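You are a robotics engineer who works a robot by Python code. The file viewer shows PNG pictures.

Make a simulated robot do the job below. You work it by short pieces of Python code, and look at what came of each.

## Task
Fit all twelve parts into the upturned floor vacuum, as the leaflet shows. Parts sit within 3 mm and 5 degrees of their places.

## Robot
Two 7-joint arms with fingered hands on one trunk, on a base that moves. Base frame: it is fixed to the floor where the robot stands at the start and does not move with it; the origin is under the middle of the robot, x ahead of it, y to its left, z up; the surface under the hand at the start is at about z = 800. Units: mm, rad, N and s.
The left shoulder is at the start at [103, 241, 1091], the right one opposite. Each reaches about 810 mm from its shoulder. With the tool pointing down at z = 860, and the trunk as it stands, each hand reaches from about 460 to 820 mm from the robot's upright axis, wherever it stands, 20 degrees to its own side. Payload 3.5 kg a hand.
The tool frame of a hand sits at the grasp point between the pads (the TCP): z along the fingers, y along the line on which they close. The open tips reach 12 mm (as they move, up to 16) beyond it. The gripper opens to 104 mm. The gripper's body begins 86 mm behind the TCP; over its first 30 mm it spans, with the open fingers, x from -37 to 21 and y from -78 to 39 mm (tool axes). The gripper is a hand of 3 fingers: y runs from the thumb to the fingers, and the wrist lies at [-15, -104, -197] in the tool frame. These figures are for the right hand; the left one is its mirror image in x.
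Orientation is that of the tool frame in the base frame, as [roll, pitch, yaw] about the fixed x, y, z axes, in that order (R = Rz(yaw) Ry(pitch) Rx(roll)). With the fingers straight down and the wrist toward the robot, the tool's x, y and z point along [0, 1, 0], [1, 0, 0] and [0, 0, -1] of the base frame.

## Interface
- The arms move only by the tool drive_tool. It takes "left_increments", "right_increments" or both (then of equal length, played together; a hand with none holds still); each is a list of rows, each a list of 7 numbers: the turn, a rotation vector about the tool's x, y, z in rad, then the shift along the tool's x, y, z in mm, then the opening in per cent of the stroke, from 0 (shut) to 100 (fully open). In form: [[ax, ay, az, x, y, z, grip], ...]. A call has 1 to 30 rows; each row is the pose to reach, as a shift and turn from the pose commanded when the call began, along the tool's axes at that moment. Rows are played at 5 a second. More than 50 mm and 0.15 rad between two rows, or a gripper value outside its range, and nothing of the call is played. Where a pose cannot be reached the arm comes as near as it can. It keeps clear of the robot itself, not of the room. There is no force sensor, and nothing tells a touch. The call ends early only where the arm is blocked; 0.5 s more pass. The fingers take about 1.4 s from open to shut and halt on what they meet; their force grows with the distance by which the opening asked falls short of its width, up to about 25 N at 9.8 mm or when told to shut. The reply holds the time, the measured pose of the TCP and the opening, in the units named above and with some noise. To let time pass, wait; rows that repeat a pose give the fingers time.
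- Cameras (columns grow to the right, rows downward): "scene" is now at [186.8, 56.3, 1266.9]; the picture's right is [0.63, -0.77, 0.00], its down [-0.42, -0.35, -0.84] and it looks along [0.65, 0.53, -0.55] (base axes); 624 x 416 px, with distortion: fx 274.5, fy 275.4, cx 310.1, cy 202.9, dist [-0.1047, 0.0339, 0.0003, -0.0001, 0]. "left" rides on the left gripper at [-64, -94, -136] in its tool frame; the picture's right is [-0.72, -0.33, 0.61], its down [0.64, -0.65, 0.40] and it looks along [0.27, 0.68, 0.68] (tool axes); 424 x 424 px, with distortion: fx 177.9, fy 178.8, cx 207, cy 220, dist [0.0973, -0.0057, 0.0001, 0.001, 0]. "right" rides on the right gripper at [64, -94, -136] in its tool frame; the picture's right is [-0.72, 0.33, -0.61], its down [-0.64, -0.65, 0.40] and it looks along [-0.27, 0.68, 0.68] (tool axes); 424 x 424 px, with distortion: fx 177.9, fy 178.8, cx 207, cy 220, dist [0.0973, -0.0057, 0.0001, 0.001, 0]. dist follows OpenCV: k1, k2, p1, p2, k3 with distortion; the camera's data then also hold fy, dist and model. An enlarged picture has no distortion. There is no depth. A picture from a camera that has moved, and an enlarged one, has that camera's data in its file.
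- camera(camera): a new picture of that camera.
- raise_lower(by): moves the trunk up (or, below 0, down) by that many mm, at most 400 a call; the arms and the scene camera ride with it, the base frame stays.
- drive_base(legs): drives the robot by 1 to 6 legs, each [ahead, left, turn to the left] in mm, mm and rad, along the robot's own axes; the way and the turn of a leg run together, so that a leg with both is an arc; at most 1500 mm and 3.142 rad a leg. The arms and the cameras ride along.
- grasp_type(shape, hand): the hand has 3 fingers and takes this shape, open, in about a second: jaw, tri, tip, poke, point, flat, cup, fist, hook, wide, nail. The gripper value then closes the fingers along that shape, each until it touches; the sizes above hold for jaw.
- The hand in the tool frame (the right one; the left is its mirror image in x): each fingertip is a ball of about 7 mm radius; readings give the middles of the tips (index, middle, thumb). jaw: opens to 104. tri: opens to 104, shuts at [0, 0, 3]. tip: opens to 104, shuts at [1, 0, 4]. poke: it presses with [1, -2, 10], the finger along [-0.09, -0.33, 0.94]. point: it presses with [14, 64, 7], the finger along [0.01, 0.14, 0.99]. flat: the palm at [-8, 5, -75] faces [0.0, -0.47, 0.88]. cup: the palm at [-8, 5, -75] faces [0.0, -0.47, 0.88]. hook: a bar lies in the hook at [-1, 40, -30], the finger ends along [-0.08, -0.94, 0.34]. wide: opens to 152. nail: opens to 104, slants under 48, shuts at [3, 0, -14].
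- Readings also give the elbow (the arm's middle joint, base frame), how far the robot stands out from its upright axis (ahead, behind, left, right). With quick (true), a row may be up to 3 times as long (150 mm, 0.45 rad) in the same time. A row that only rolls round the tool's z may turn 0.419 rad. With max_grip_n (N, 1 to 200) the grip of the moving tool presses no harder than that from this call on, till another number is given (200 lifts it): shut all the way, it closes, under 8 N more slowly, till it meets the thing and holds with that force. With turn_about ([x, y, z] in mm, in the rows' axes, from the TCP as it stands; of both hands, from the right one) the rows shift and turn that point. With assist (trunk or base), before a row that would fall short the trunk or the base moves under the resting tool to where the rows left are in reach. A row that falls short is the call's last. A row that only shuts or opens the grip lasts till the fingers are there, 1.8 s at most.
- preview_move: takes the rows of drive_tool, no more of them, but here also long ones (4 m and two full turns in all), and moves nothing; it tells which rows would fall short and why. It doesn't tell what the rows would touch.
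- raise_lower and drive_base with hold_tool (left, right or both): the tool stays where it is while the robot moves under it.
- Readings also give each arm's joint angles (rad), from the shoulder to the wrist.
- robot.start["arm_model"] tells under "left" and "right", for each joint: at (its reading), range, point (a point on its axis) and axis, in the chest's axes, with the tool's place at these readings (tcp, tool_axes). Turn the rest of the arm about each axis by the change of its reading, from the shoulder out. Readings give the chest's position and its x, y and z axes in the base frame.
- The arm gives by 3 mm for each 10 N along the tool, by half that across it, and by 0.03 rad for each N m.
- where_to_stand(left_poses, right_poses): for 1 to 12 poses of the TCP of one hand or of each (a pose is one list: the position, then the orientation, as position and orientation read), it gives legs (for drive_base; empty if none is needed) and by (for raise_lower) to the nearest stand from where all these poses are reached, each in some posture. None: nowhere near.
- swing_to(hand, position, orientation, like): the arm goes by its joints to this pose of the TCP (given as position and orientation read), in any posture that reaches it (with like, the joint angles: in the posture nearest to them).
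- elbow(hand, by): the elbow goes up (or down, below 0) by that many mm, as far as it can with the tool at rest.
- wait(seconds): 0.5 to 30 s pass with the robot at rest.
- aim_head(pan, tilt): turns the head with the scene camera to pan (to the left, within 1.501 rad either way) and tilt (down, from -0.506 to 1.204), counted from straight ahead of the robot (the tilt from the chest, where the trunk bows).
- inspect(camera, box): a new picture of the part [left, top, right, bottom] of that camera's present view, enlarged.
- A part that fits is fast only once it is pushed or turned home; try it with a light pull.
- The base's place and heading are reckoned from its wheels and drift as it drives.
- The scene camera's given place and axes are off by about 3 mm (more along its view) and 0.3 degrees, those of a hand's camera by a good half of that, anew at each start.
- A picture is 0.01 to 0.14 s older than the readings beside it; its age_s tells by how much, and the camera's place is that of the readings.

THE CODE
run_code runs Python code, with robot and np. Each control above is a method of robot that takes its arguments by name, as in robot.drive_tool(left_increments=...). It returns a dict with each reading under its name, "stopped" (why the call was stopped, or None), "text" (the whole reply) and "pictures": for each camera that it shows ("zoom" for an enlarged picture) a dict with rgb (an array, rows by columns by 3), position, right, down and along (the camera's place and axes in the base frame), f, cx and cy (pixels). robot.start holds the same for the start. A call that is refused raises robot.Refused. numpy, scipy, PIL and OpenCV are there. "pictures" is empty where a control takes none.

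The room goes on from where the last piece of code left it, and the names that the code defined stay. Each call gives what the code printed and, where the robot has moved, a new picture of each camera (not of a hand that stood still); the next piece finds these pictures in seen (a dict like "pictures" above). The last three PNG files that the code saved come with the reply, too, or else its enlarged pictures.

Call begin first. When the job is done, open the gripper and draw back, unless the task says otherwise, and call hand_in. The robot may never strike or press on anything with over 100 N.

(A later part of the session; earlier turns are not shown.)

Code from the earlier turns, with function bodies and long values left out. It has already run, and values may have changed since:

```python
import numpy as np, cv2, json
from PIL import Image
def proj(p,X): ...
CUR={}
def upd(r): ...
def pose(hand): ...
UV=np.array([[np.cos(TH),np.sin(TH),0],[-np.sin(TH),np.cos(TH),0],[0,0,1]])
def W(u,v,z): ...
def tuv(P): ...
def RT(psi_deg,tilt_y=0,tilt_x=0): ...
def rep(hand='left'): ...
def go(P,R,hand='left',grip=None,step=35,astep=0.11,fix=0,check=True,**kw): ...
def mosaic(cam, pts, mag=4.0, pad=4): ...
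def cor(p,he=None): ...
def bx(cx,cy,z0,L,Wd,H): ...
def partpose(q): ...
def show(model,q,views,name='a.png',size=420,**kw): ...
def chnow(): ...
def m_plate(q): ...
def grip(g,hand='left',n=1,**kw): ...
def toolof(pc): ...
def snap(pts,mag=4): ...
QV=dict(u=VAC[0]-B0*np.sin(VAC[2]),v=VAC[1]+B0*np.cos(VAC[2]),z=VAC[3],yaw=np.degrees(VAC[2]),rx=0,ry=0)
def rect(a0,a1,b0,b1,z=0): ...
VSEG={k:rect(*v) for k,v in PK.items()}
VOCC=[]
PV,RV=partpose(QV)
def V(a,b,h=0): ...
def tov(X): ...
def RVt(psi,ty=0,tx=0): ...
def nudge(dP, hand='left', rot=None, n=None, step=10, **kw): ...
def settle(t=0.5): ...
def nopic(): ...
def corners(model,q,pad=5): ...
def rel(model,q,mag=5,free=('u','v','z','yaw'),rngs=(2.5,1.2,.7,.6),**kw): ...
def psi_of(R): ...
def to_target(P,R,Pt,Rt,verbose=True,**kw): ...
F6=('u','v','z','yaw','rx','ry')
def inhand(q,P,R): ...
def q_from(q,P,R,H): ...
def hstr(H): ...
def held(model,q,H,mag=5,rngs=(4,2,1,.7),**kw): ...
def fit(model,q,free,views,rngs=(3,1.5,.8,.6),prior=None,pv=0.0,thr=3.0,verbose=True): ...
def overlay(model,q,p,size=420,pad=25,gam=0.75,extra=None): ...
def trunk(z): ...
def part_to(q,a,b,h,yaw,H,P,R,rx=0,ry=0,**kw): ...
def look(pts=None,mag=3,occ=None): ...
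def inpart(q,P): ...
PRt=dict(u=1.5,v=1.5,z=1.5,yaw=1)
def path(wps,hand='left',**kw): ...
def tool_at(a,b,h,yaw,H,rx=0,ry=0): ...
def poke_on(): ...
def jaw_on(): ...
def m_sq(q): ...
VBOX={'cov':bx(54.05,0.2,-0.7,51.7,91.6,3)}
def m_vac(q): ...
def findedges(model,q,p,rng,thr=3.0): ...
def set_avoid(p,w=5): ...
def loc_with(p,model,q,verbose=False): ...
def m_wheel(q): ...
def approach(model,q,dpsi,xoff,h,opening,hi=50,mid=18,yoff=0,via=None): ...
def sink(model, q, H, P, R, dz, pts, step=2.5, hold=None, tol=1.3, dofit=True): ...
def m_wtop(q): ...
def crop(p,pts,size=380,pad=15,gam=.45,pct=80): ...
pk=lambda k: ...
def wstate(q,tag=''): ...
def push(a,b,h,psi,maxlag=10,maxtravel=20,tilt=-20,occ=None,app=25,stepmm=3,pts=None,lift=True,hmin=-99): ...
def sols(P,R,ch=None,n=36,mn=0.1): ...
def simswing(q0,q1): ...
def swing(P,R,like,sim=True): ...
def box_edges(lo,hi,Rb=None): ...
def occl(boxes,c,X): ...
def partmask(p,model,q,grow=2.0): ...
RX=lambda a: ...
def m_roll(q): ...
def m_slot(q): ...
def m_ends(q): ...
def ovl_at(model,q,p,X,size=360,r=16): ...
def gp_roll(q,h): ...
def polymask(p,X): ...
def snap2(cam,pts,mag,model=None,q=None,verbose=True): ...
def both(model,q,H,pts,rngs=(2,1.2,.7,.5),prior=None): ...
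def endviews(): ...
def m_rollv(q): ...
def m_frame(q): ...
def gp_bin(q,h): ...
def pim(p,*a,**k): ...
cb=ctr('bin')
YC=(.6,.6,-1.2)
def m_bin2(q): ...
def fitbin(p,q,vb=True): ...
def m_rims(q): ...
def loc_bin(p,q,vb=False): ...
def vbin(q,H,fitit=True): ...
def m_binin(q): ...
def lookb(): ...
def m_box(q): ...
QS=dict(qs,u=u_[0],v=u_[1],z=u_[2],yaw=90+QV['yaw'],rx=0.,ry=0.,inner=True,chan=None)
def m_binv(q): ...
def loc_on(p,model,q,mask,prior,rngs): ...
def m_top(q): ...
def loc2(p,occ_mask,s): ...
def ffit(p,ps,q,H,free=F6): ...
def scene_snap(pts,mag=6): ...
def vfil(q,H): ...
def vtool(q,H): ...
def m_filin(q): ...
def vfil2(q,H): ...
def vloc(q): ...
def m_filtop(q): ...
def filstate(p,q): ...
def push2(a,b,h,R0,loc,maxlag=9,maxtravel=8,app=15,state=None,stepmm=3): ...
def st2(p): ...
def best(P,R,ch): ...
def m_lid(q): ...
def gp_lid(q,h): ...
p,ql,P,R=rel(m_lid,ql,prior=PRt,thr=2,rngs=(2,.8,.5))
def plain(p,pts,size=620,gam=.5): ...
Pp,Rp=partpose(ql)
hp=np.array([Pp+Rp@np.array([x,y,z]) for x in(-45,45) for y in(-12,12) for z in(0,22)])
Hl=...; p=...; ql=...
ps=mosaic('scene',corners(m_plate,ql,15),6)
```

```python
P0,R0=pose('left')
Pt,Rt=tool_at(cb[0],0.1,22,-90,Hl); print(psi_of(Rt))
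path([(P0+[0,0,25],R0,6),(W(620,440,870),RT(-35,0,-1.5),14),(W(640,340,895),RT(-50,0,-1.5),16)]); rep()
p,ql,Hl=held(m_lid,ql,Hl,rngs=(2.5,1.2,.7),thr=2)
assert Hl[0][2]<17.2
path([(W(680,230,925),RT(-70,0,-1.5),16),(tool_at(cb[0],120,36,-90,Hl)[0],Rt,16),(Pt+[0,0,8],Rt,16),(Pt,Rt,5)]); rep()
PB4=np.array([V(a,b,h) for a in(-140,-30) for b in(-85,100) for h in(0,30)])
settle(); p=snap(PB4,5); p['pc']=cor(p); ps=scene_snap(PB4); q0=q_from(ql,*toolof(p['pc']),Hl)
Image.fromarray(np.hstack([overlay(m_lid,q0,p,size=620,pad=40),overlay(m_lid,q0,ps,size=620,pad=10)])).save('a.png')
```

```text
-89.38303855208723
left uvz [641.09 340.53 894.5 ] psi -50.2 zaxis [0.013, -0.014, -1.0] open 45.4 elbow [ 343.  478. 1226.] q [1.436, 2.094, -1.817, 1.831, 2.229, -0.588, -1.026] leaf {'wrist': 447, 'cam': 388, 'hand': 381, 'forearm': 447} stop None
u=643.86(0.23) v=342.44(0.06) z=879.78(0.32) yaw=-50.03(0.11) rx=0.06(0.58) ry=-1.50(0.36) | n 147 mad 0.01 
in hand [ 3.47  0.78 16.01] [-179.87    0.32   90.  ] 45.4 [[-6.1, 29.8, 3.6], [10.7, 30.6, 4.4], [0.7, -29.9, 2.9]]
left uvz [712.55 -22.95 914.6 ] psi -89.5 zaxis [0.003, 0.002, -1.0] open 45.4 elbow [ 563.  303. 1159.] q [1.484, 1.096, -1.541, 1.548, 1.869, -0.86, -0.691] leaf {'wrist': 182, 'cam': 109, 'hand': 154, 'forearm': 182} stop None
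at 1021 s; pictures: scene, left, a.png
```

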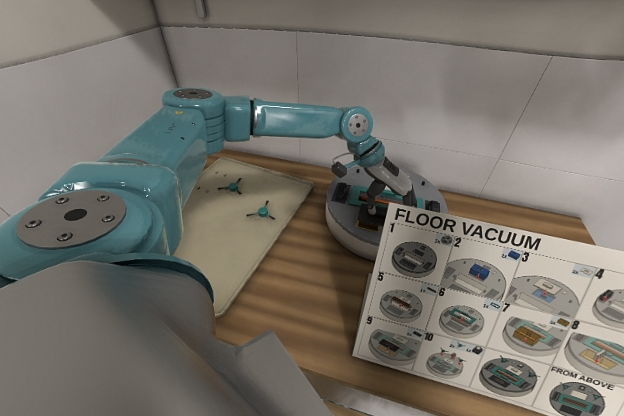

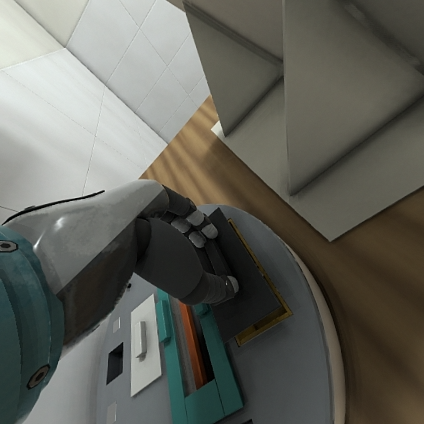

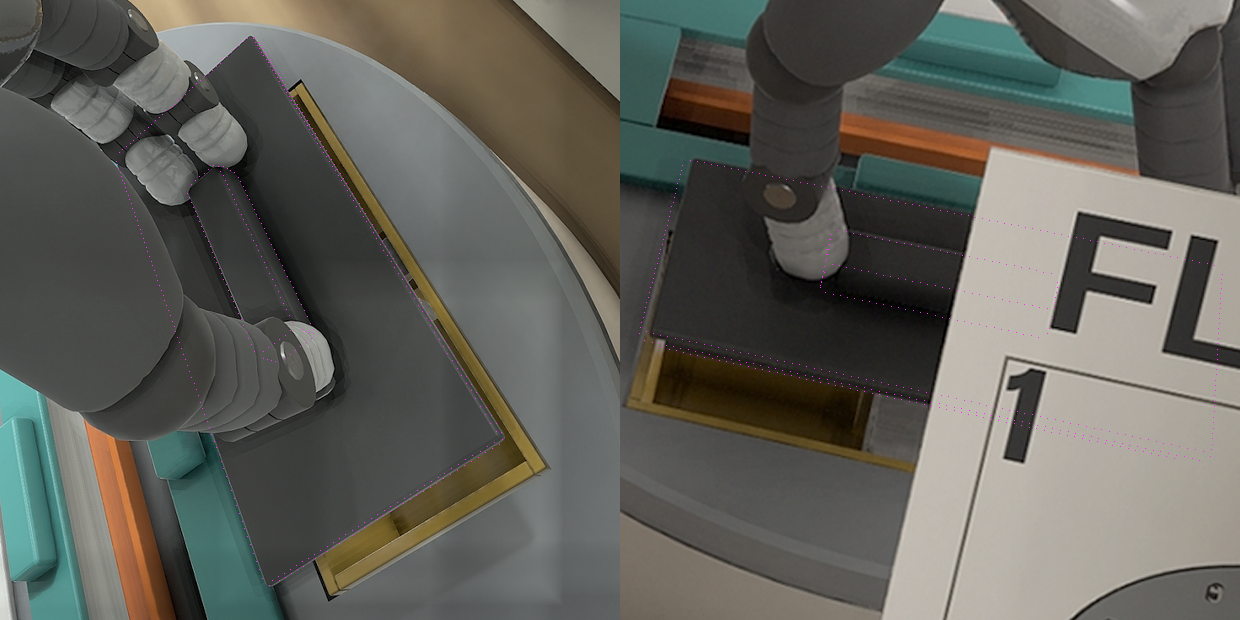

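```python
bL,bW=QS['L']/2,QS['W']/2
def m_all(q):
    s=[x for k,v in VSEG.items() if k!='bin' for x in v]
    if not m_all.lid:
        s+=rect(cb[0]-bW+3,cb[0]+bW-3,0.1-bL+3,0.1+bL-3,-0.1)
    return {'boxes':list(VBOX.values()),'segs':s,'occ':VOCC}
m_all.lid=False
def m_topv(q): return {'boxes':[bx(cb[0],0.1,-0.4,2*bW,2*bL,0.3)]}
def m_comb(q):
    a=m_all(q); return {'boxes':m_topv(q)['boxes']+a['boxes'],'segs':a['segs'],'occ':a['occ']}
def loc3(p,mask,s):
    p.pop('loc',None); p['mask']=mask; p['avoid']=None; pr=dict(u=s,v=s,z=s,yaw=.2,rx=.2,ry=.2)
    q1=fit(m_topv,dict(QV,chan=YC,inner=False,bev=0),['u','v','z'],[p],rngs=(6,3,1.2),prior=pr,verbose=False); n1=fit.n
    q2=fit(m_comb,dict(QV,u=q1['u'],v=q1['v'],z=q1['z'],chan=YC,nchan=12),F6,[p],rngs=(2,1.2,.8,.6),prior=pr,thr=4,verbose=False)
    P1,R1=partpose(q2); D=RV@R1.T; pc=dict(p['pc0']); pc['position']=PV+D@(pc['position']-P1)
    for k in('right','down','along'): pc[k]=D@pc[k]
    p['loc']=pc; p['pc']=pc; p['mask']=p['hmask']; return (PV-P1).round(1),n1,fit.n,round(fit.mad,2)
PW=np.array([V(a,b,h) for a in(-140,60) for b in(-85,140) for h in(0,)]+[V(-130,b,30) for b in(-65,65)])
PSV=np.array([V(a,b,0) for a in(-135,135) for b in(-100,140)])
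def vlid(q,H,free=F6,vb=True):
    settle(); p=snap(PW,4); p['pc']=cor(p); ps=scene_snap(PSV); q0=q_from(q,*toolof(p['pc']),H)
    a=loc3(p,partmask(p,m_lid,q0,1.5),2); P,R=toolof(p['pc']); q0=q_from(q,P,R,H)
    ps['pc']=dict(cor(ps)); ps['pc']['position']=ps['pc']['position']+np.array([3,3.7,-2.])
    b=loc3(ps,partmask(ps,m_lid,q0,2.5),3)
    q2=fit(m_lid,q0,free,[p,ps],rngs=(2,1.2,.7,.5),prior=dict(u=2,v=2,z=2,yaw=2,rx=2,ry=2,H=.3,ph=1,pi=1),thr=2.5,verbose=False); H2=inhand(q2,P,R)
    if vb: print('  loc',a,b)
    print('lid',tov(partpose(q2)[0]),'yaw %.2f rx %.2f ry %.2f'%(q2['yaw']-QV['yaw'],q2['rx'],q2['ry']),'n',fit.n,'mad %.2f'%fit.mad,'| tcp',tov(P),'H',hstr(H2),CUR['left_opening']); return p,ps,q2,H2,P,R
p,ps,q_,H_,P,R=vlid(ql,Hl,list(F6)+['L','W','H','ph','pi','hl','hw','hh']); print({k:round(q_[k],2) for k in['L','W','H','ph','pi','hl','hw','hh']})
show(m_lid,q_,[p,ps],size=620,pad=10,gam=.5)
Image.fromarray(np.hstack([overlay(m_comb,QV,p,size=620,pad=0),overlay(m_comb,QV,ps,size=620,pad=0)])).save('b.png')
```

```text
loc (array([1.6, 1.3, 0.5]), 91, 342, np.float64(0.06)) (array([ 3.6,  4.2, -3. ]), 36, 335, np.float64(0.06))
lid [-102.5    -1.54   25.48] yaw -89.40 rx -0.39 ry -0.21 n 271 mad 0.06 | tcp [-105.28   -1.63   40.43] H [ 2.83 -0.01 14.94] [179.78   0.44  89.77] 45.4
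{'L': 120.66, 'W': 57.61, 'H': 3.23, 'ph': 5.4, 'pi': 3.41, 'hl': 45.47, 'hw': 11.08, 'hh': 9.31}
at 1021 s; pictures: scene, a.png, b.png
```

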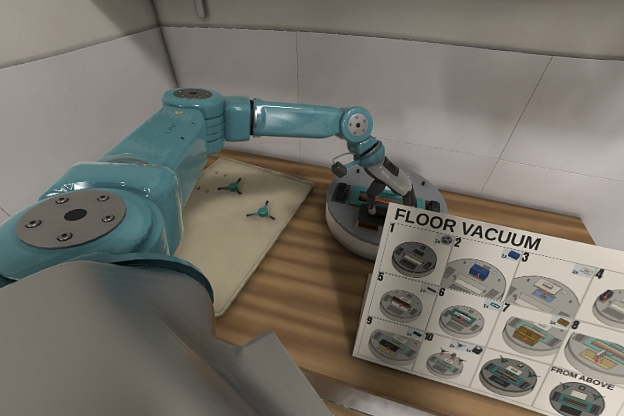

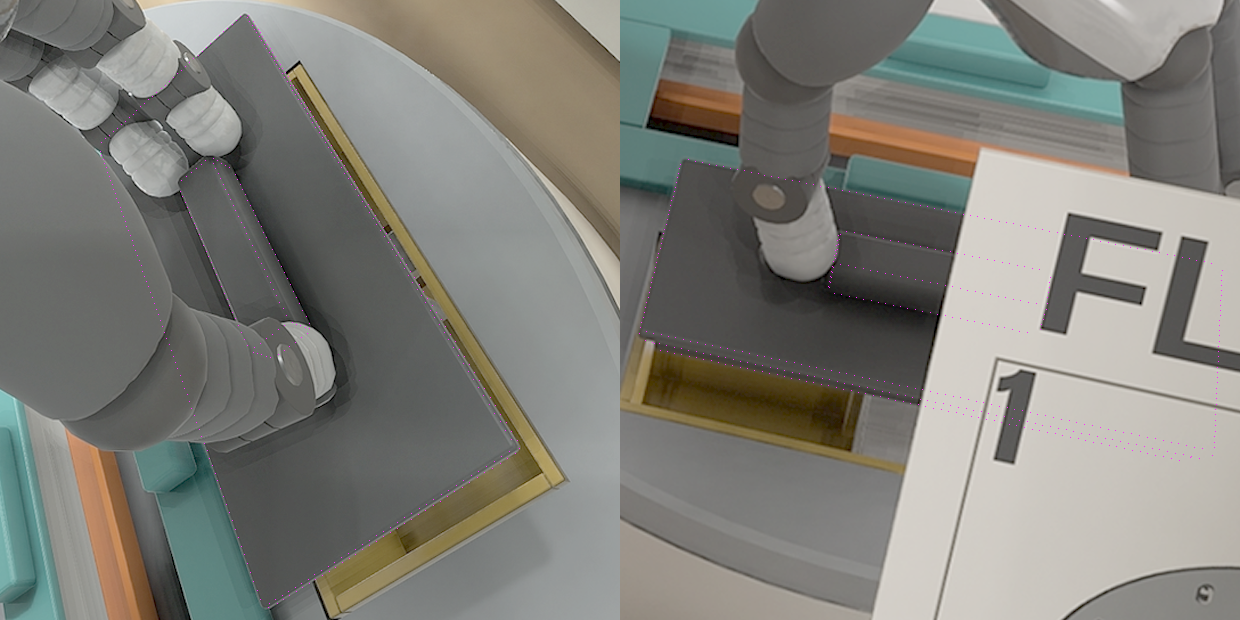

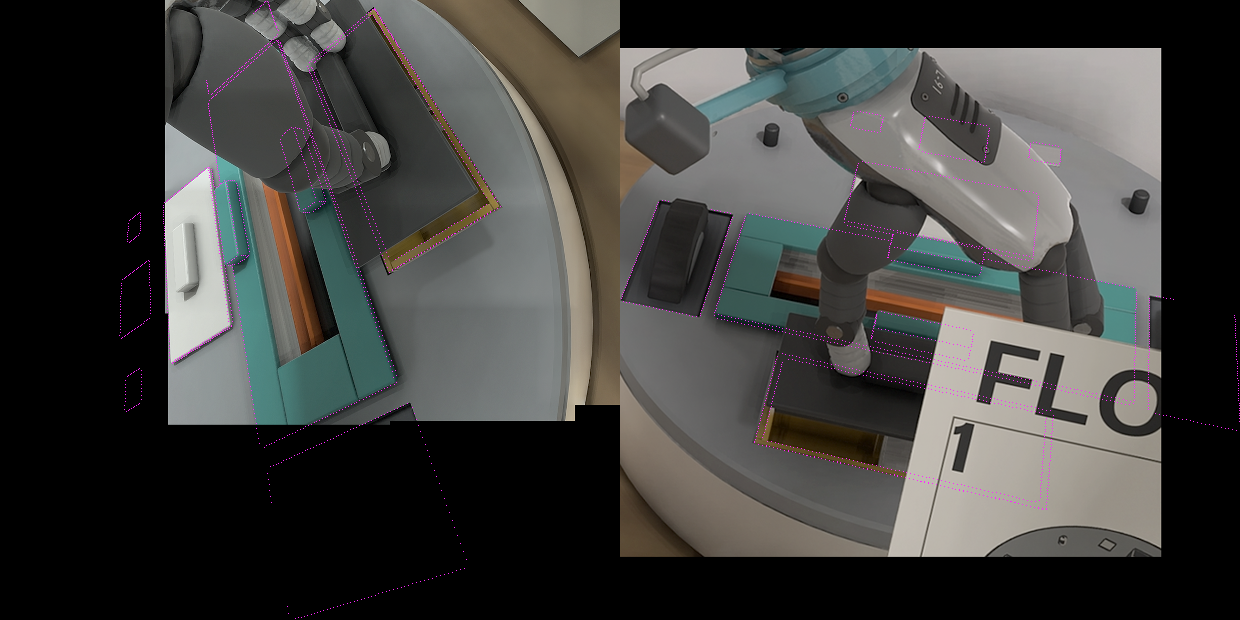

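```python
ql=dict(q_,L=120.9,W=57.7,H=3.15,ph=5.3,pi=3.45,hl=48.3,hw=11.3,hh=9.3); Hl=H_
for i in range(6):
    hh=12 if i==0 else 7.5
    part_to(ql,cb[0],0.1,hh,-90,Hl,P,R,step=4,verbose=False)
    p,ps,ql,Hl,P,R=vlid(ql,Hl); e=tov(partpose(ql)[0])-[cb[0],0.1,7.5]
    if i and abs(e[0])<.35 and abs(e[1])<.5 and abs(ql['yaw']-QV['yaw']+90)<.3: break
show(m_lid,ql,[p,ps],size=620,pad=10,gam=.5)
```

```text
loc (array([ 2.1,  0.3, -1.1]), 89, 287, np.float64(0.06)) (array([ 4.1,  4.4, -2.9]), 32, 331, np.float64(0.1))
lid [-99.36   0.12  12.36] yaw -89.94 rx 0.76 ry 0.03 n 271 mad 0.05 | tcp [-102.39    0.16   27.17] H [ 2.96  0.14 14.83] [-179.54    0.39   89.76] 45.4
Traceback (most recent call last):
  File "code194", line 24, in vlid
    b=loc3(ps,partmask(ps,m_lid,q0,2.5),3)
  File "code194", line 13, in loc3
    q1=fit(m_topv,dict(QV,chan=YC,inner=False,bev=0),['u','v','z'],[p],rngs=(6,3,1.2),prior=pr,verbose=False); n1=fit.n
  File "code46", line 53, in fit
    s=least_squares(res,np.r_[[q[k] for k in free],e.ravel() if pv else []],max_nfev=25); res(s.x)
  File "code46", line 50, in res
    out=np.concatenate(out); res.r=out; sc=max(rng/4,.15)
ValueError: need at least one array to concatenate
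at 1024 s; pictures: scene, left, 5135_zoom.png, 5136_zoom.png, 5137_zoom.png
```

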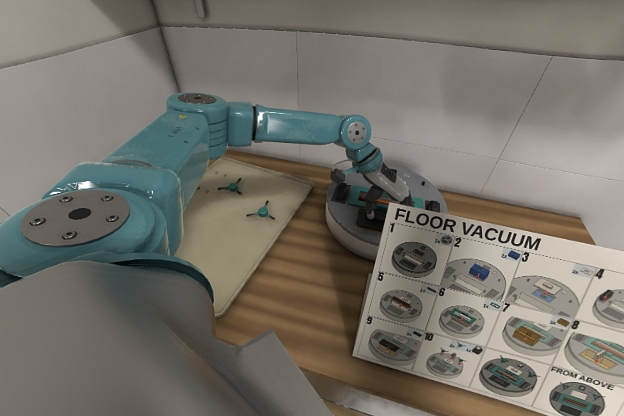

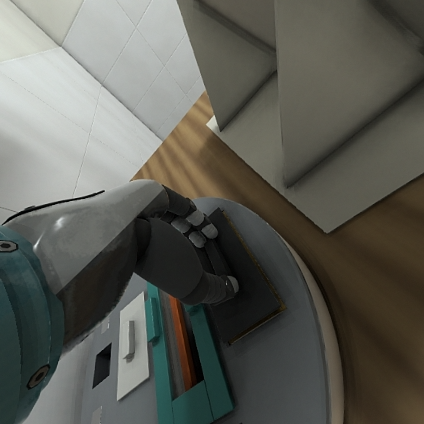

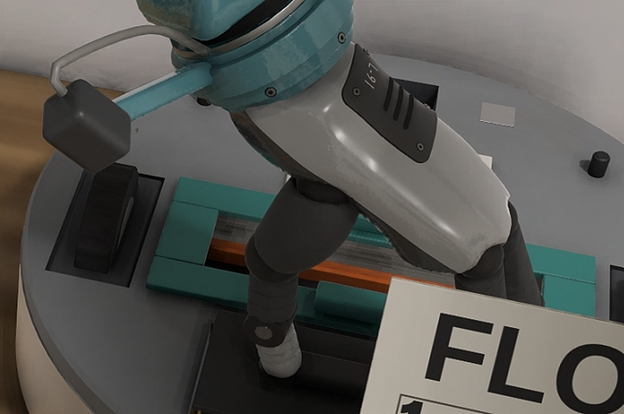

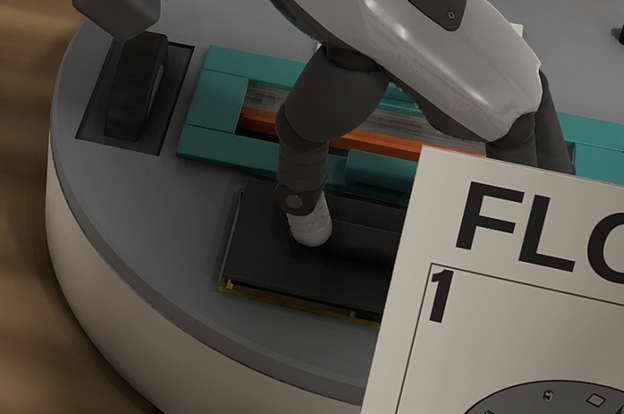

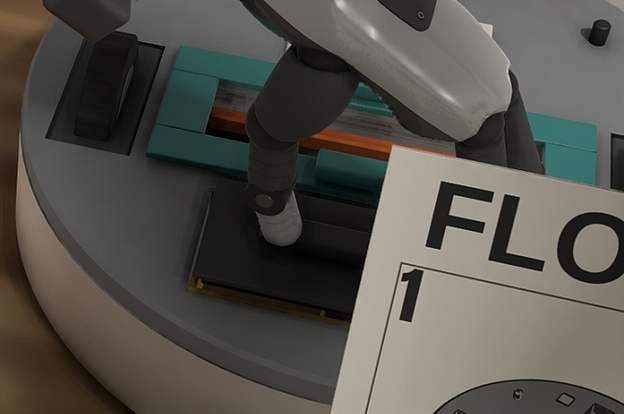

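```python
Hl=(np.array([2.9,0.07,14.88]),Hl[1])
def vlid1(q,H):
    settle(); p=snap(PW,4); p['pc']=cor(p); q0=q_from(q,*toolof(p['pc']),H)
    a=loc3(p,partmask(p,m_lid,q0,-0.3),2); P,R=toolof(p['pc']); q0=q_from(q,P,R,H)
    q2=fit(m_lid,q0,F6,[p],rngs=(1.2,.7,.5),prior=dict(u=.5,v=.5,z=.4,yaw=1,rx=.4,ry=.4),thr=2.5,verbose=False)
    print('pred',tov(partpose(q0)[0]),'yaw %.2f rx %.2f ry %.2f'%(q0['yaw']-QV['yaw'],q0['rx'],q0['ry']),'| fit',tov(partpose(q2)[0]),'yaw %.2f rx %.2f ry %.2f'%(q2['yaw']-QV['yaw'],q2['rx'],q2['ry']),a,CUR['left_opening']); return p,q0,P,R
p,ql,P,R=vlid1(ql,Hl)
for i in range(5):
    e=tov(partpose(ql)[0])-[cb[0],0.1,7.5]
    if abs(e[0])<.35 and abs(e[1])<.5 and abs(ql['yaw']-QV['yaw']+90)<.3: break
    part_to(ql,cb[0],0.1,7.5,-90,Hl,P,R,step=4,verbose=False); p,ql,P,R=vlid1(ql,Hl)
Image.fromarray(np.hstack([overlay(m_lid,ql,p,size=620,pad=10,gam=.5),overlay(m_topv,QV,p,size=620,pad=10,gam=.5)])).save('a.png')
```

```text
pred [-100.54   -0.05    7.72] yaw -89.91 rx 0.39 ry -0.32 | fit [-100.55   -0.02    7.91] yaw -89.92 rx 0.38 ry -0.25 (array([1.9, 1.4, 0.8]), 90, 335, np.float64(0.09)) 45.4
at 1025 s; pictures: scene, a.png
```

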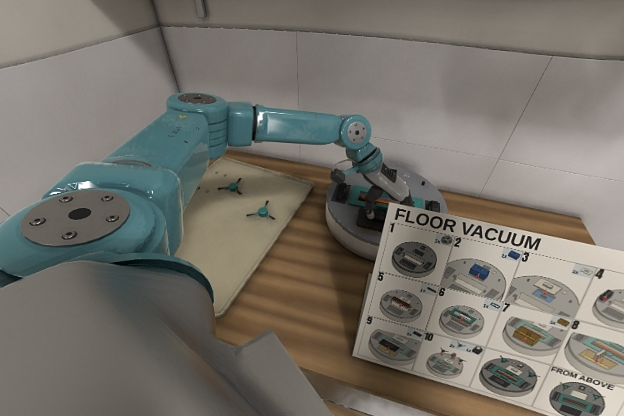

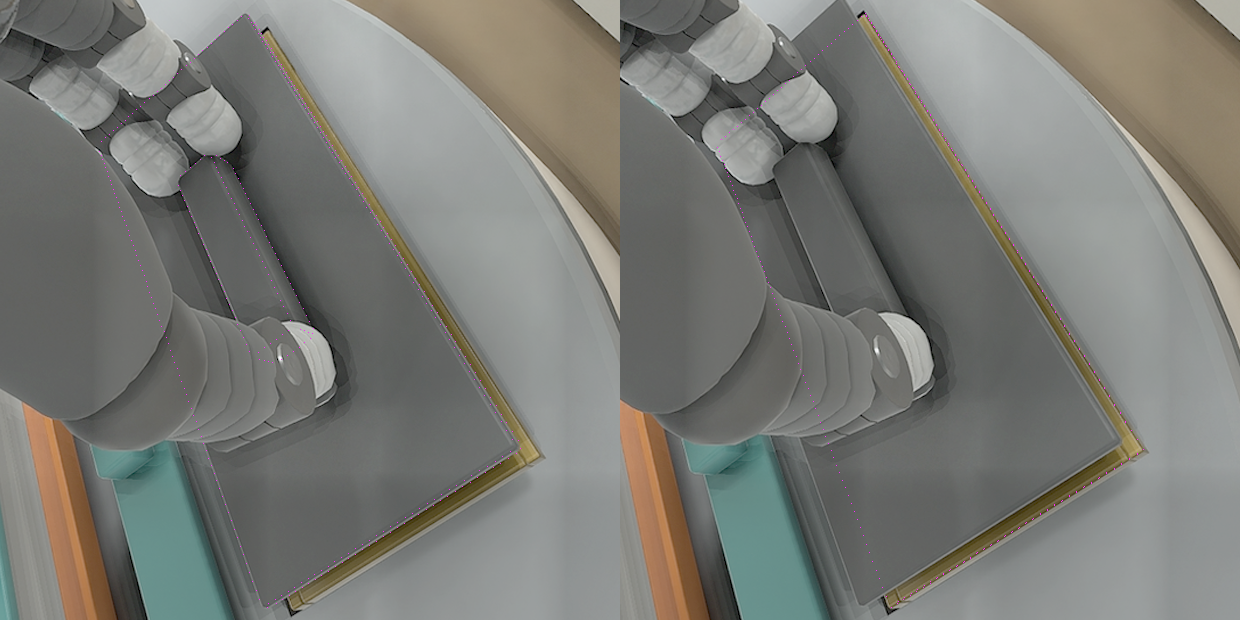

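```python
def loc4(p,mask,s,init=(0,0,0),rngs=(3,1.5,.8,.6)):
    p.pop('loc',None); p['mask']=mask; p['avoid']=None; pr=dict(u=s,v=s,z=s,yaw=.2,rx=.2,ry=.2); o=-UV@np.array(init,float)
    mm=lambda q:{'boxes':list(VBOX.values()),'segs':[x for v in VSEG.values() for x in v],'occ':VOCC}
    q2=fit(mm,dict(QV,u=QV['u']+o[0],v=QV['v']+o[1],z=QV['z']+o[2]),F6,[p],rngs=rngs,prior=pr,thr=4,verbose=False)
    P1,R1=partpose(q2); D=RV@R1.T; pc=dict(p['pc0']); pc['position']=PV+D@(pc['position']-P1)
    for k in('right','down','along'): pc[k]=D@pc[k]
    p['loc']=pc; p['pc']=pc; p['mask']=p['hmask']; return (PV-P1).round(1),fit.n,round(fit.mad,2)
def vlid2(q,H):
    settle(); p=snap(PW,4); p['pc']=cor(p); q0=q_from(q,*toolof(p['pc']),H) if H else q
    a=loc4(p,partmask(p,m_lid,q0,0.2),1.5,(1.9,.6,.3)); P,R=toolof(p['pc']); q0=q_from(q,P,R,H) if H else q
    q2=fit(m_lid,dict(q0,skip=range(12,24)),F6,[p],rngs=(1.5,.7,.5),prior=dict(u=1,v=1,z=1,yaw=1,rx=1,ry=1),thr=2.5,verbose=False)
    print('tcp',tov(P),'pred',tov(partpose(q0)[0]),'| fit',tov(partpose(q2)[0]),'yaw %.2f rx %.2f ry %.2f'%(q2['yaw']-QV['yaw'],q2['rx'],q2['ry']),a,fit.n,CUR['left_opening']); return p,q2,P,R
r0=pose('left')[0]; nudge([0,0,-5.5],step=1.5); p,q_,P,R=vlid2(ql,Hl); print(pose('left')[0]-r0)
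ps=scene_snap(PB4); ps['pc']=cor(ps)
Image.fromarray(np.hstack([overlay(m_lid,q_,p,size=620,pad=10,gam=.5),plain(ps,np.array([V(a,b,0) for a in(-135,-65) for b in(0,70)]))])).save('a.png')
```

```text
tcp [-103.23    1.33   16.86] pred [-100.3     1.28    1.99] | fit [-100.34    1.63    1.72] yaw -90.21 rx -0.37 ry -0.87 (array([ 1.3, -0.7,  0.5]), 350, np.float64(0.09)) 147 45.4
[ 0.4  0.5 -4.7]
at 1026 s; pictures: scene, left, a.png
```

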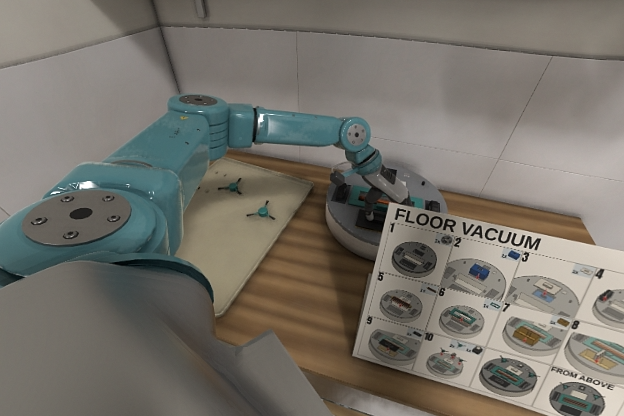

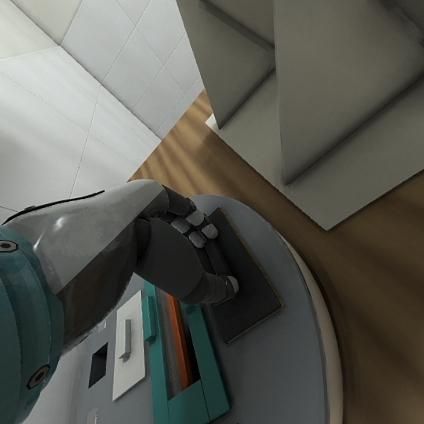

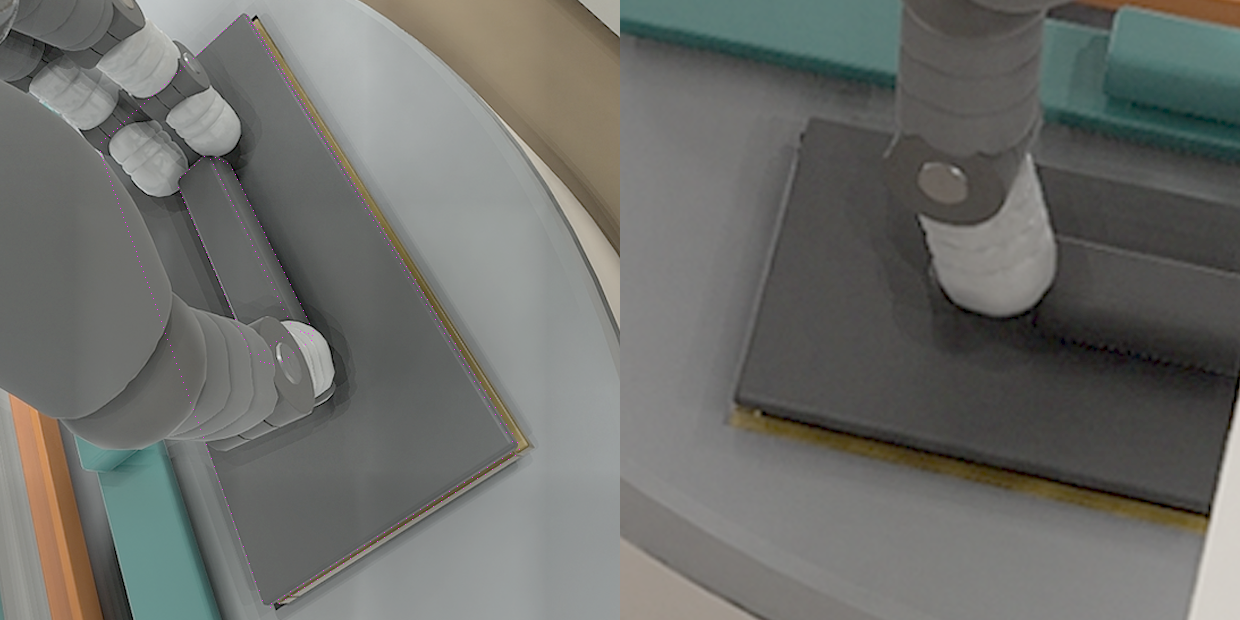

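```python
nudge(RV@np.array([0,-0.4,-2.3]),step=1.2); p,q_,P,R=vlid2(ql,Hl)
grip(52,max_grip_n=200); nudge([0,0,1],step=1); grip(60); nudge([0,0,30],step=6); go(V(-100.6,5,75),RVt(-90,0,-22)); poke_on()
u_=tuv(V(cb[0],0.1,0.2)); qls=dict(ql,u=u_[0],v=u_[1],z=u_[2],yaw=-90+QV['yaw'],rx=0,ry=0)
p,q_,P,R=vlid2(qls,None)
ps=scene_snap(PB4); ps['pc']=cor(ps)
Image.fromarray(np.hstack([overlay(m_lid,q_,p,size=620,pad=10,gam=.5),plain(ps,np.array([V(a,b,0) for a in(-135,-65) for b in(0,70)]))])).save('a.png')
```

```text
tcp [-104.7     1.29   14.68] pred [-101.76    1.26   -0.2 ] | fit [-101.75    1.21   -0.15] yaw -89.91 rx 0.05 ry 0.04 (array([ 3.2,  0.7, -0.2]), 252, np.float64(0.05)) 148 45.0
tcp [-99.45   6.22  73.74] pred [-100.63    0.1     0.2 ] | fit [-101.47    0.39   -0.29] yaw -89.73 rx 0.37 ry 0.56 (array([1. , 0.2, 0.5]), 458, np.float64(0.08)) 238 0.0
at 1036 s; pictures: scene, left, a.png
```

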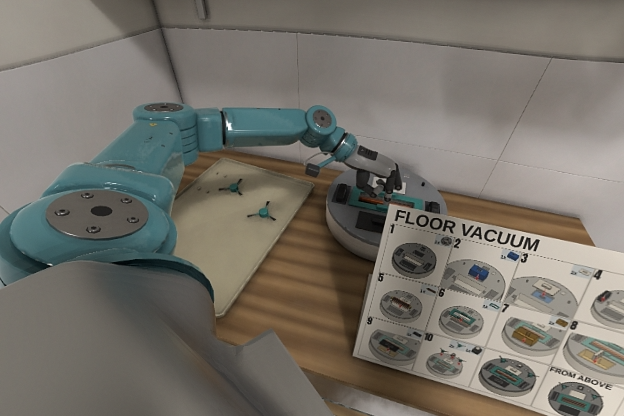

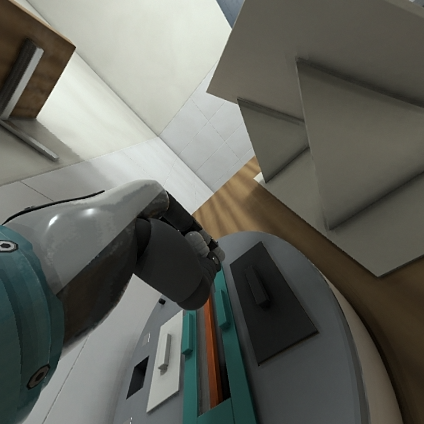

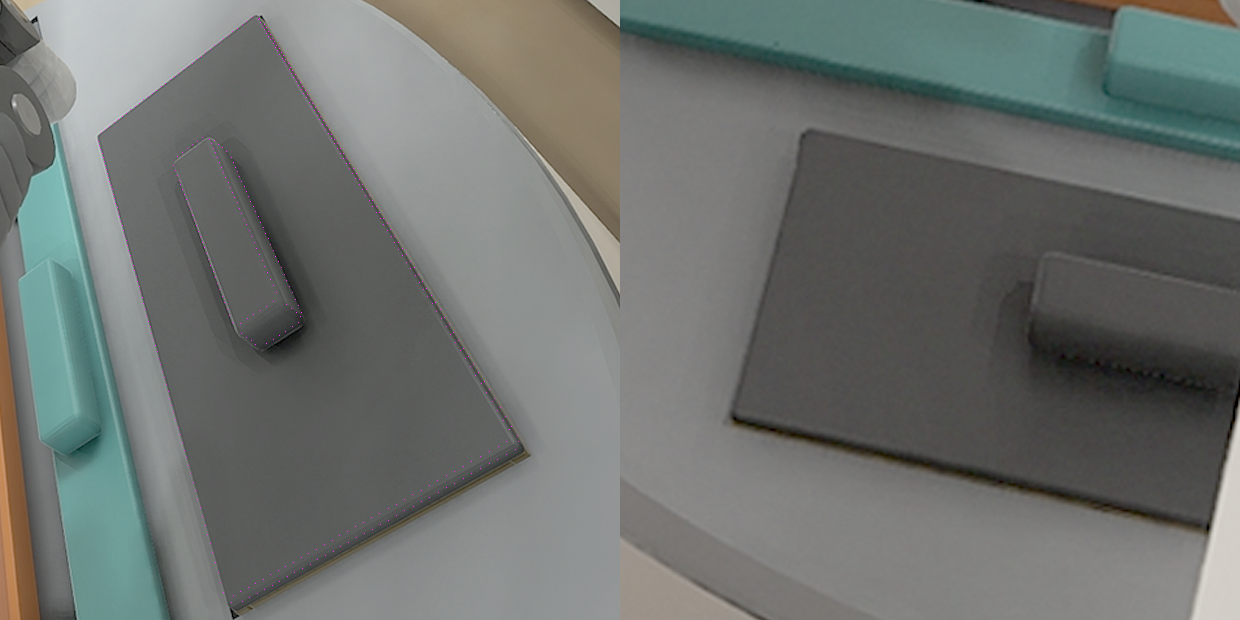

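```python
def vloc4():
    settle(); p=snap(PW,4); p['pc']=cor(p); a=loc4(p,partmask(p,m_lid,qls,1.5),1.5,(1.5,.4,.3)); P,R=toolof(p['pc']); return p,P,R,a[1]
def lidstate(p):
    q2=fit(m_lid,dict(qls,skip=range(12,24)),F6,[p],rngs=(1.5,.7,.5),prior=dict(u=1,v=1,z=1,yaw=1,rx=.5,ry=.5),thr=2.5,verbose=False)
    return 'lid %s yaw %.2f rx %.2f ry %.2f n %d'%(tov(partpose(q2)[0]),q2['yaw']-QV['yaw'],q2['rx'],q2['ry'],fit.n)
p=push2(cb[0]-0.3,0.1,11.5,RVt(-90,0,-22),vloc4,maxlag=9,state=lidstate)
go(V(-100.6,5,75),RVt(-90,0,-22)); p,P,R,n=vloc4(); print(lidstate(p))
jaw_on(); grip(60); R0=RVt(-90,0,-1.3); go(V(-103,0,40),R0); p,P,R,n=vloc4(); to_target(P,R,V(-103.2,0.3,16.5),R0,step=6)
p,P,R,n=vloc4(); to_target(P,R,V(-103.2,0.3,14.9),R0,step=2); p,P,R,n=vloc4(); print(tov(P),lidstate(p))
grip(0,max_grip_n=3); settle(1.0); pa,P,R,n=vloc4(); print(tov(P),lidstate(pa),CUR['left_opening'])
nudge([0,0,4.5],step=1.5); p,P,R,n=vloc4(); print(tov(P),lidstate(p),CUR['left_opening'])
ps=scene_snap(PB4); ps['pc']=cor(ps)
Image.fromarray(np.hstack([overlay(m_lid,qls,pa,size=420,pad=10,gam=.5),overlay(m_lid,qls,p,size=420,pad=10,gam=.5),plain(ps,np.array([V(a,b,0) for a in(-135,-65) for b in(0,70)]),420)])).save('a.png')
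```

```text
over 3 sink 2.15 lag 0.85 tip [-101.72   -0.37   16.29] n 399 lid [-101.19    0.42   -1.73] yaw -90.03 rx 0.33 ry 0.31 n 168
over 6 sink 2.66 lag 3.34 tip [-102.45    1.37   14.8 ] n 394 lid [-101.21    0.48   -1.72] yaw -90.05 rx 0.29 ry 0.27 n 166
over 9 sink 2.83 lag 6.17 tip [-102.37   -0.02   14.94] n 402 lid [-101.19    0.4    -1.75] yaw -90.01 rx 0.27 ry 0.32 n 167
over 12 sink 2.67 lag 9.33 tip [-102.31    0.35   14.23] n 397 lid [-101.68   -0.32   -0.57] yaw -90.23 rx -0.27 ry -0.21 n 138
lid [-101.41    0.2    -1.36] yaw -89.47 rx 0.66 ry 0.88 n 239
move [ -3.34   0.76 -25.43] rot deg [-0.42  0.51  0.12]
move [ 0.63 -0.26 -0.79] rot deg [ 0.23 -0.09 -0.07]
[-101.96    1.08   14.06] lid [-100.39    1.49   -0.49] yaw -89.87 rx 0.31 ry -0.11 n 160
[-102.14    0.44   14.4 ] lid [-100.52    1.46   -0.33] yaw -89.84 rx 0.29 ry -0.10 n 150 46.3
[-103.2     0.5    19.76] lid [-101.27    1.16    0.08] yaw -89.59 rx 0.38 ry -0.08 n 153 38.9
at 1058 s; pictures: scene, left, a.png
```

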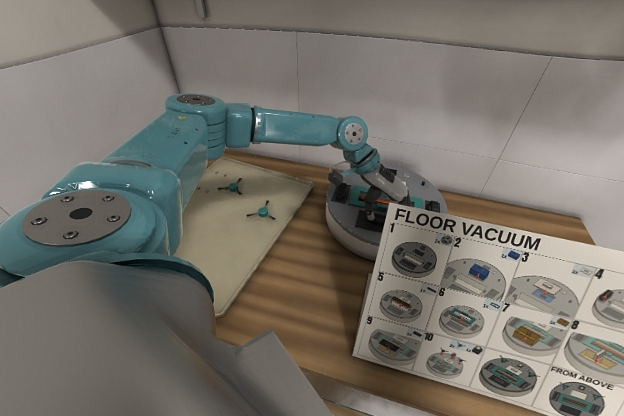

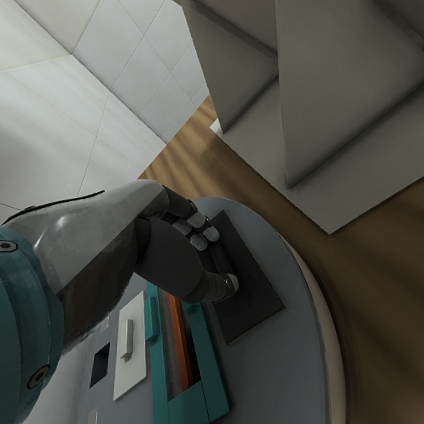

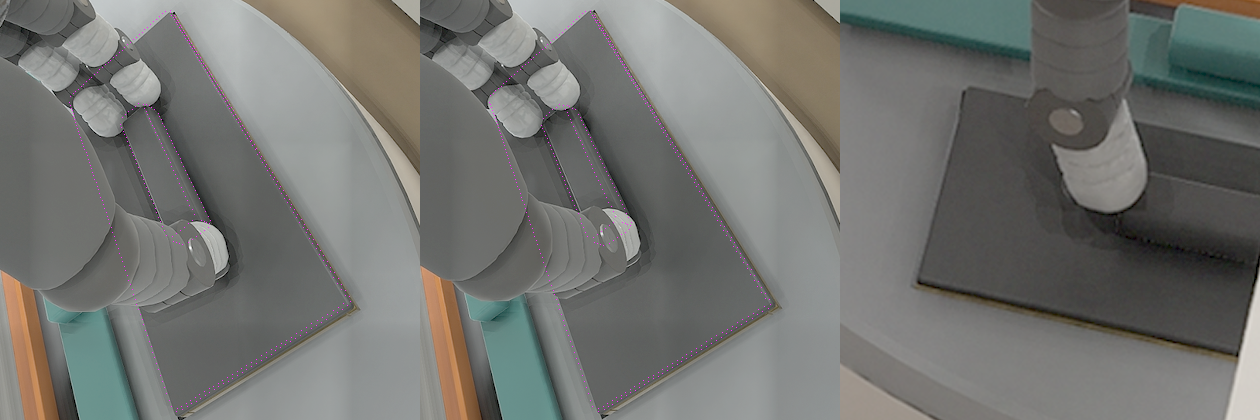

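```python
psa=ps; grip(60,max_grip_n=200); settle(); psb=scene_snap(PB4); psb['pc']=cor(psb)
pts=np.array([V(a,b,0) for a in(-135,-110) for b in(35,65)])
Image.fromarray(np.hstack([plain(psa,pts),plain(psb,pts)])).save('a.png')
p,P,R,n=vloc4(); print(tov(P),lidstate(p))
```

```text
[-103.23    0.62   18.98] lid [-101.26    1.18    0.32] yaw -89.59 rx 0.32 ry -0.07 n 160
at 1060 s; pictures: scene, left, a.png
```

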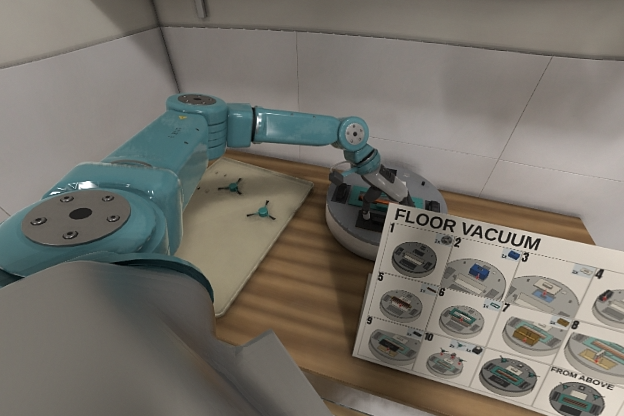

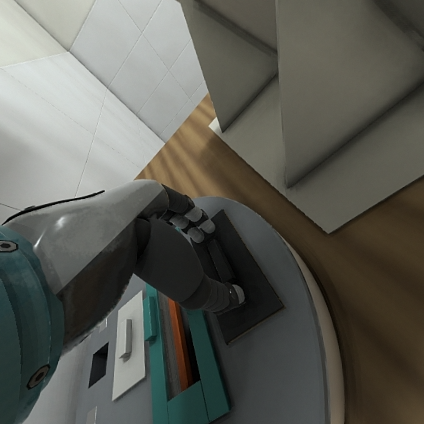

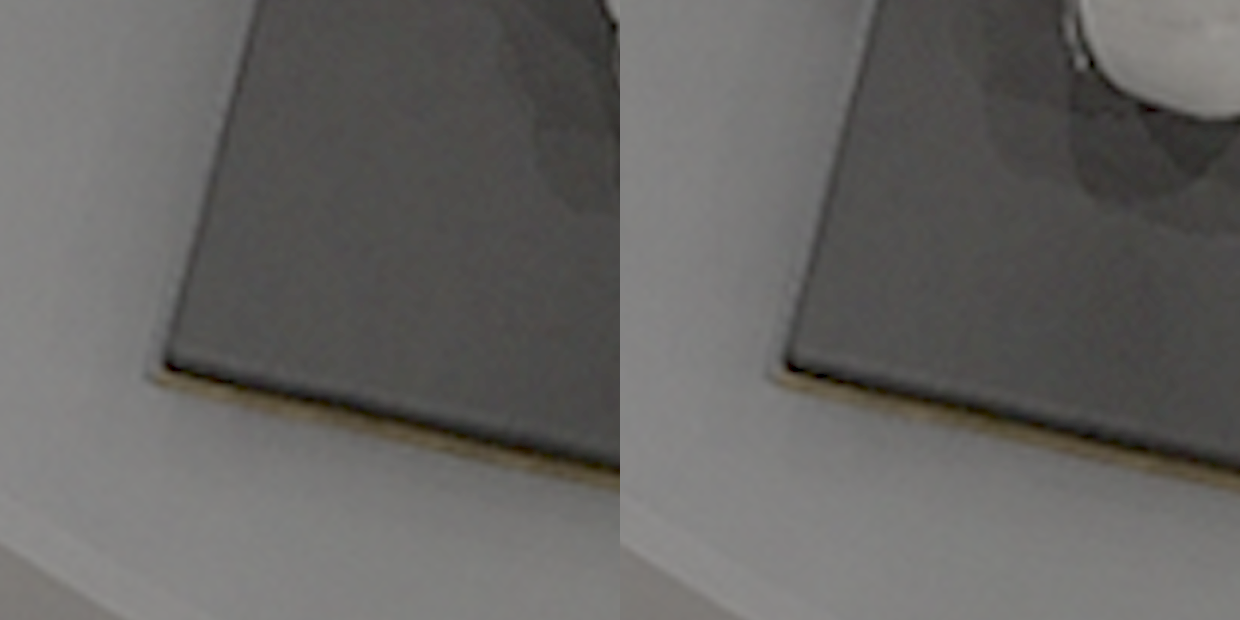

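```python
VSEG.pop('bin'); VBOX['lid']=bx(cb[0],0.1,0.3,57.9,121.3,3.1); VOCC.append(bx(cb[0],0.1,3,11.5,48.5,9.5))
nudge([0,0,60],step=12); go(V(-20,60,110),RVt(-70)); trunk(1150)
c0=chnow()
for nm,a,b in[('cast',117,0),('postL',89,95),('postR',89,-95)]:
    for psi in(-90,-60,-45,-30,0,30,60):
        r_=best(V(a,b,20),RVt(psi),c0)[0]; print(nm,psi,r_ and (r_[0],r_[1]))
nopic()
```

```text
chest [152.4, 23.1, 1149.5] None
cast -90 None
cast -60 None
cast -45 (np.float64(0.24), [1.5, 0.41, -0.06, 0.27, 0.53, -1.08, -0.66])
cast -30 (np.float64(0.63), [1.3, 0.39, -0.03, 0.66, 0.34, -1.18, -0.23])
cast 0 (np.float64(0.72), [1.28, 0.36, -0.22, 0.75, 0.08, -1.26, 0.48])
cast 30 None
cast 60 None
postL -90 None
postL -60 (np.float64(0.62), [1.25, 0.66, -0.11, 0.66, 0.91, -1.38, -0.9])
postL -45 (np.float64(0.9), [1.25, 0.92, -0.78, 0.93, 1.32, -1.08, -0.36])
postL -30 (np.float64(1.06), [1.43, 1.03, -1.24, 1.09, 1.32, -0.91, 0.14])
postL 0 (np.float64(0.96), [1.62, 1.0, -1.55, 1.21, 1.01, -1.05, 0.98])
postL 30 (np.float64(0.71), [1.79, 0.82, -1.86, 1.07, 1.06, -1.27, 1.53])
postL 60 (np.float64(0.54), [1.76, 0.53, -1.96, 0.58, 1.26, -1.46, 1.77])
postR -90 None
postR -60 None
postR -45 (np.float64(0.28), [1.49, 0.24, -0.05, 0.32, 0.38, -1.05, -0.47])
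postR -30 (np.float64(0.57), [1.36, 0.22, -0.09, 0.6, 0.21, -1.14, -0.06])
postR 0 (np.float64(0.52), [1.41, 0.21, -0.43, 0.55, 0.09, -1.21, 0.68])
postR 30 None
postR 60 None
at 1065 s; pictures: scene, right, left, n.png
```

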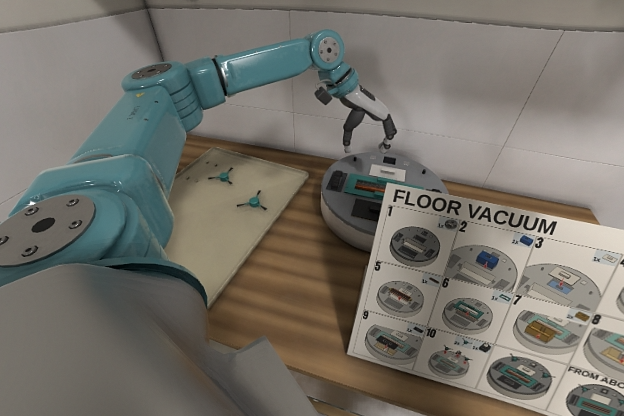

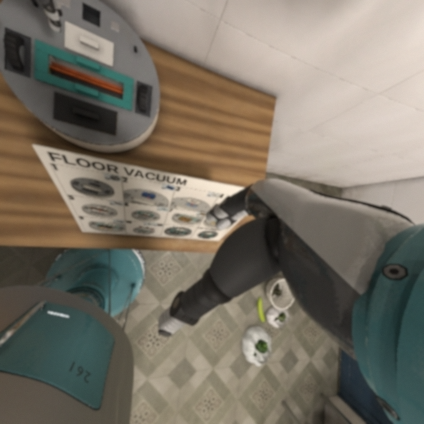

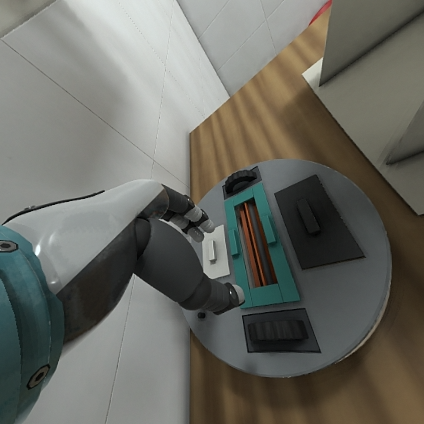

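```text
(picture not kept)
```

```python
grip(25)
PF=np.array([V(a,b,0) for a in(-60,140) for b in(-140,140)])
PVW=[]
for a,b,h,psi in[(70,130,60,-40),(85,110,45,0),(85,30,60,-10),(85,-70,45,-10),(70,-40,60,-30)]:
    go(V(a,b,h),RVt(psi)); settle()
    pts=np.array([V(np.clip(a+da,-60,140),np.clip(b+db,-140,140),0) for da in(-90,80) for db in(-160,90)])
    p=snap(pts,5); p['pc']=cor(p); print(loc4(p,p['hmask'],1.5,(1,.3,.3)),tov(toolof(p['pc'])[0])); PVW.append(p)
rep()
ims=[]
for p in PVW:
    ims.append(np.vstack([plain(p,np.array([V(89+da,s*95+db,h) for da in(-10,10) for db in(-10,10) for h in(0,12)]),250,.6) for s in(1,-1)]))
Image.fromarray(np.hstack(ims)).save('a.png')
```

```text
(array([-1.3,  0.4,  2.1]), 422, np.float64(0.09)) [ 69.26 131.95  61.83]
(array([ 0.2, -0.8,  0.3]), 385, np.float64(0.06)) [ 84.41 108.    46.  ]
(array([1.3, 0.3, 0.2]), 478, np.float64(0.06)) [85.22 29.23 60.48]
(array([-0. ,  0.8,  0.5]), 390, np.float64(0.06)) [ 83.73 -68.55  46.58]
(array([0.2, 0.5, 1.1]), 420, np.float64(0.06)) [ 72.78 -37.75  59.83]
left uvz [893.02 -59.48 932.2 ] psi -29.8 zaxis [0.009, -0.001, -1.0] open 24.9 elbow [ 605.  199. 1139.] q [1.724, 0.773, -1.59, 1.047, 1.309, -0.925, 0.438] leaf {'wrist': 239, 'cam': 198, 'hand': 239, 'forearm': 186} stop None
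at 1075 s; pictures: scene, left, a.png
```

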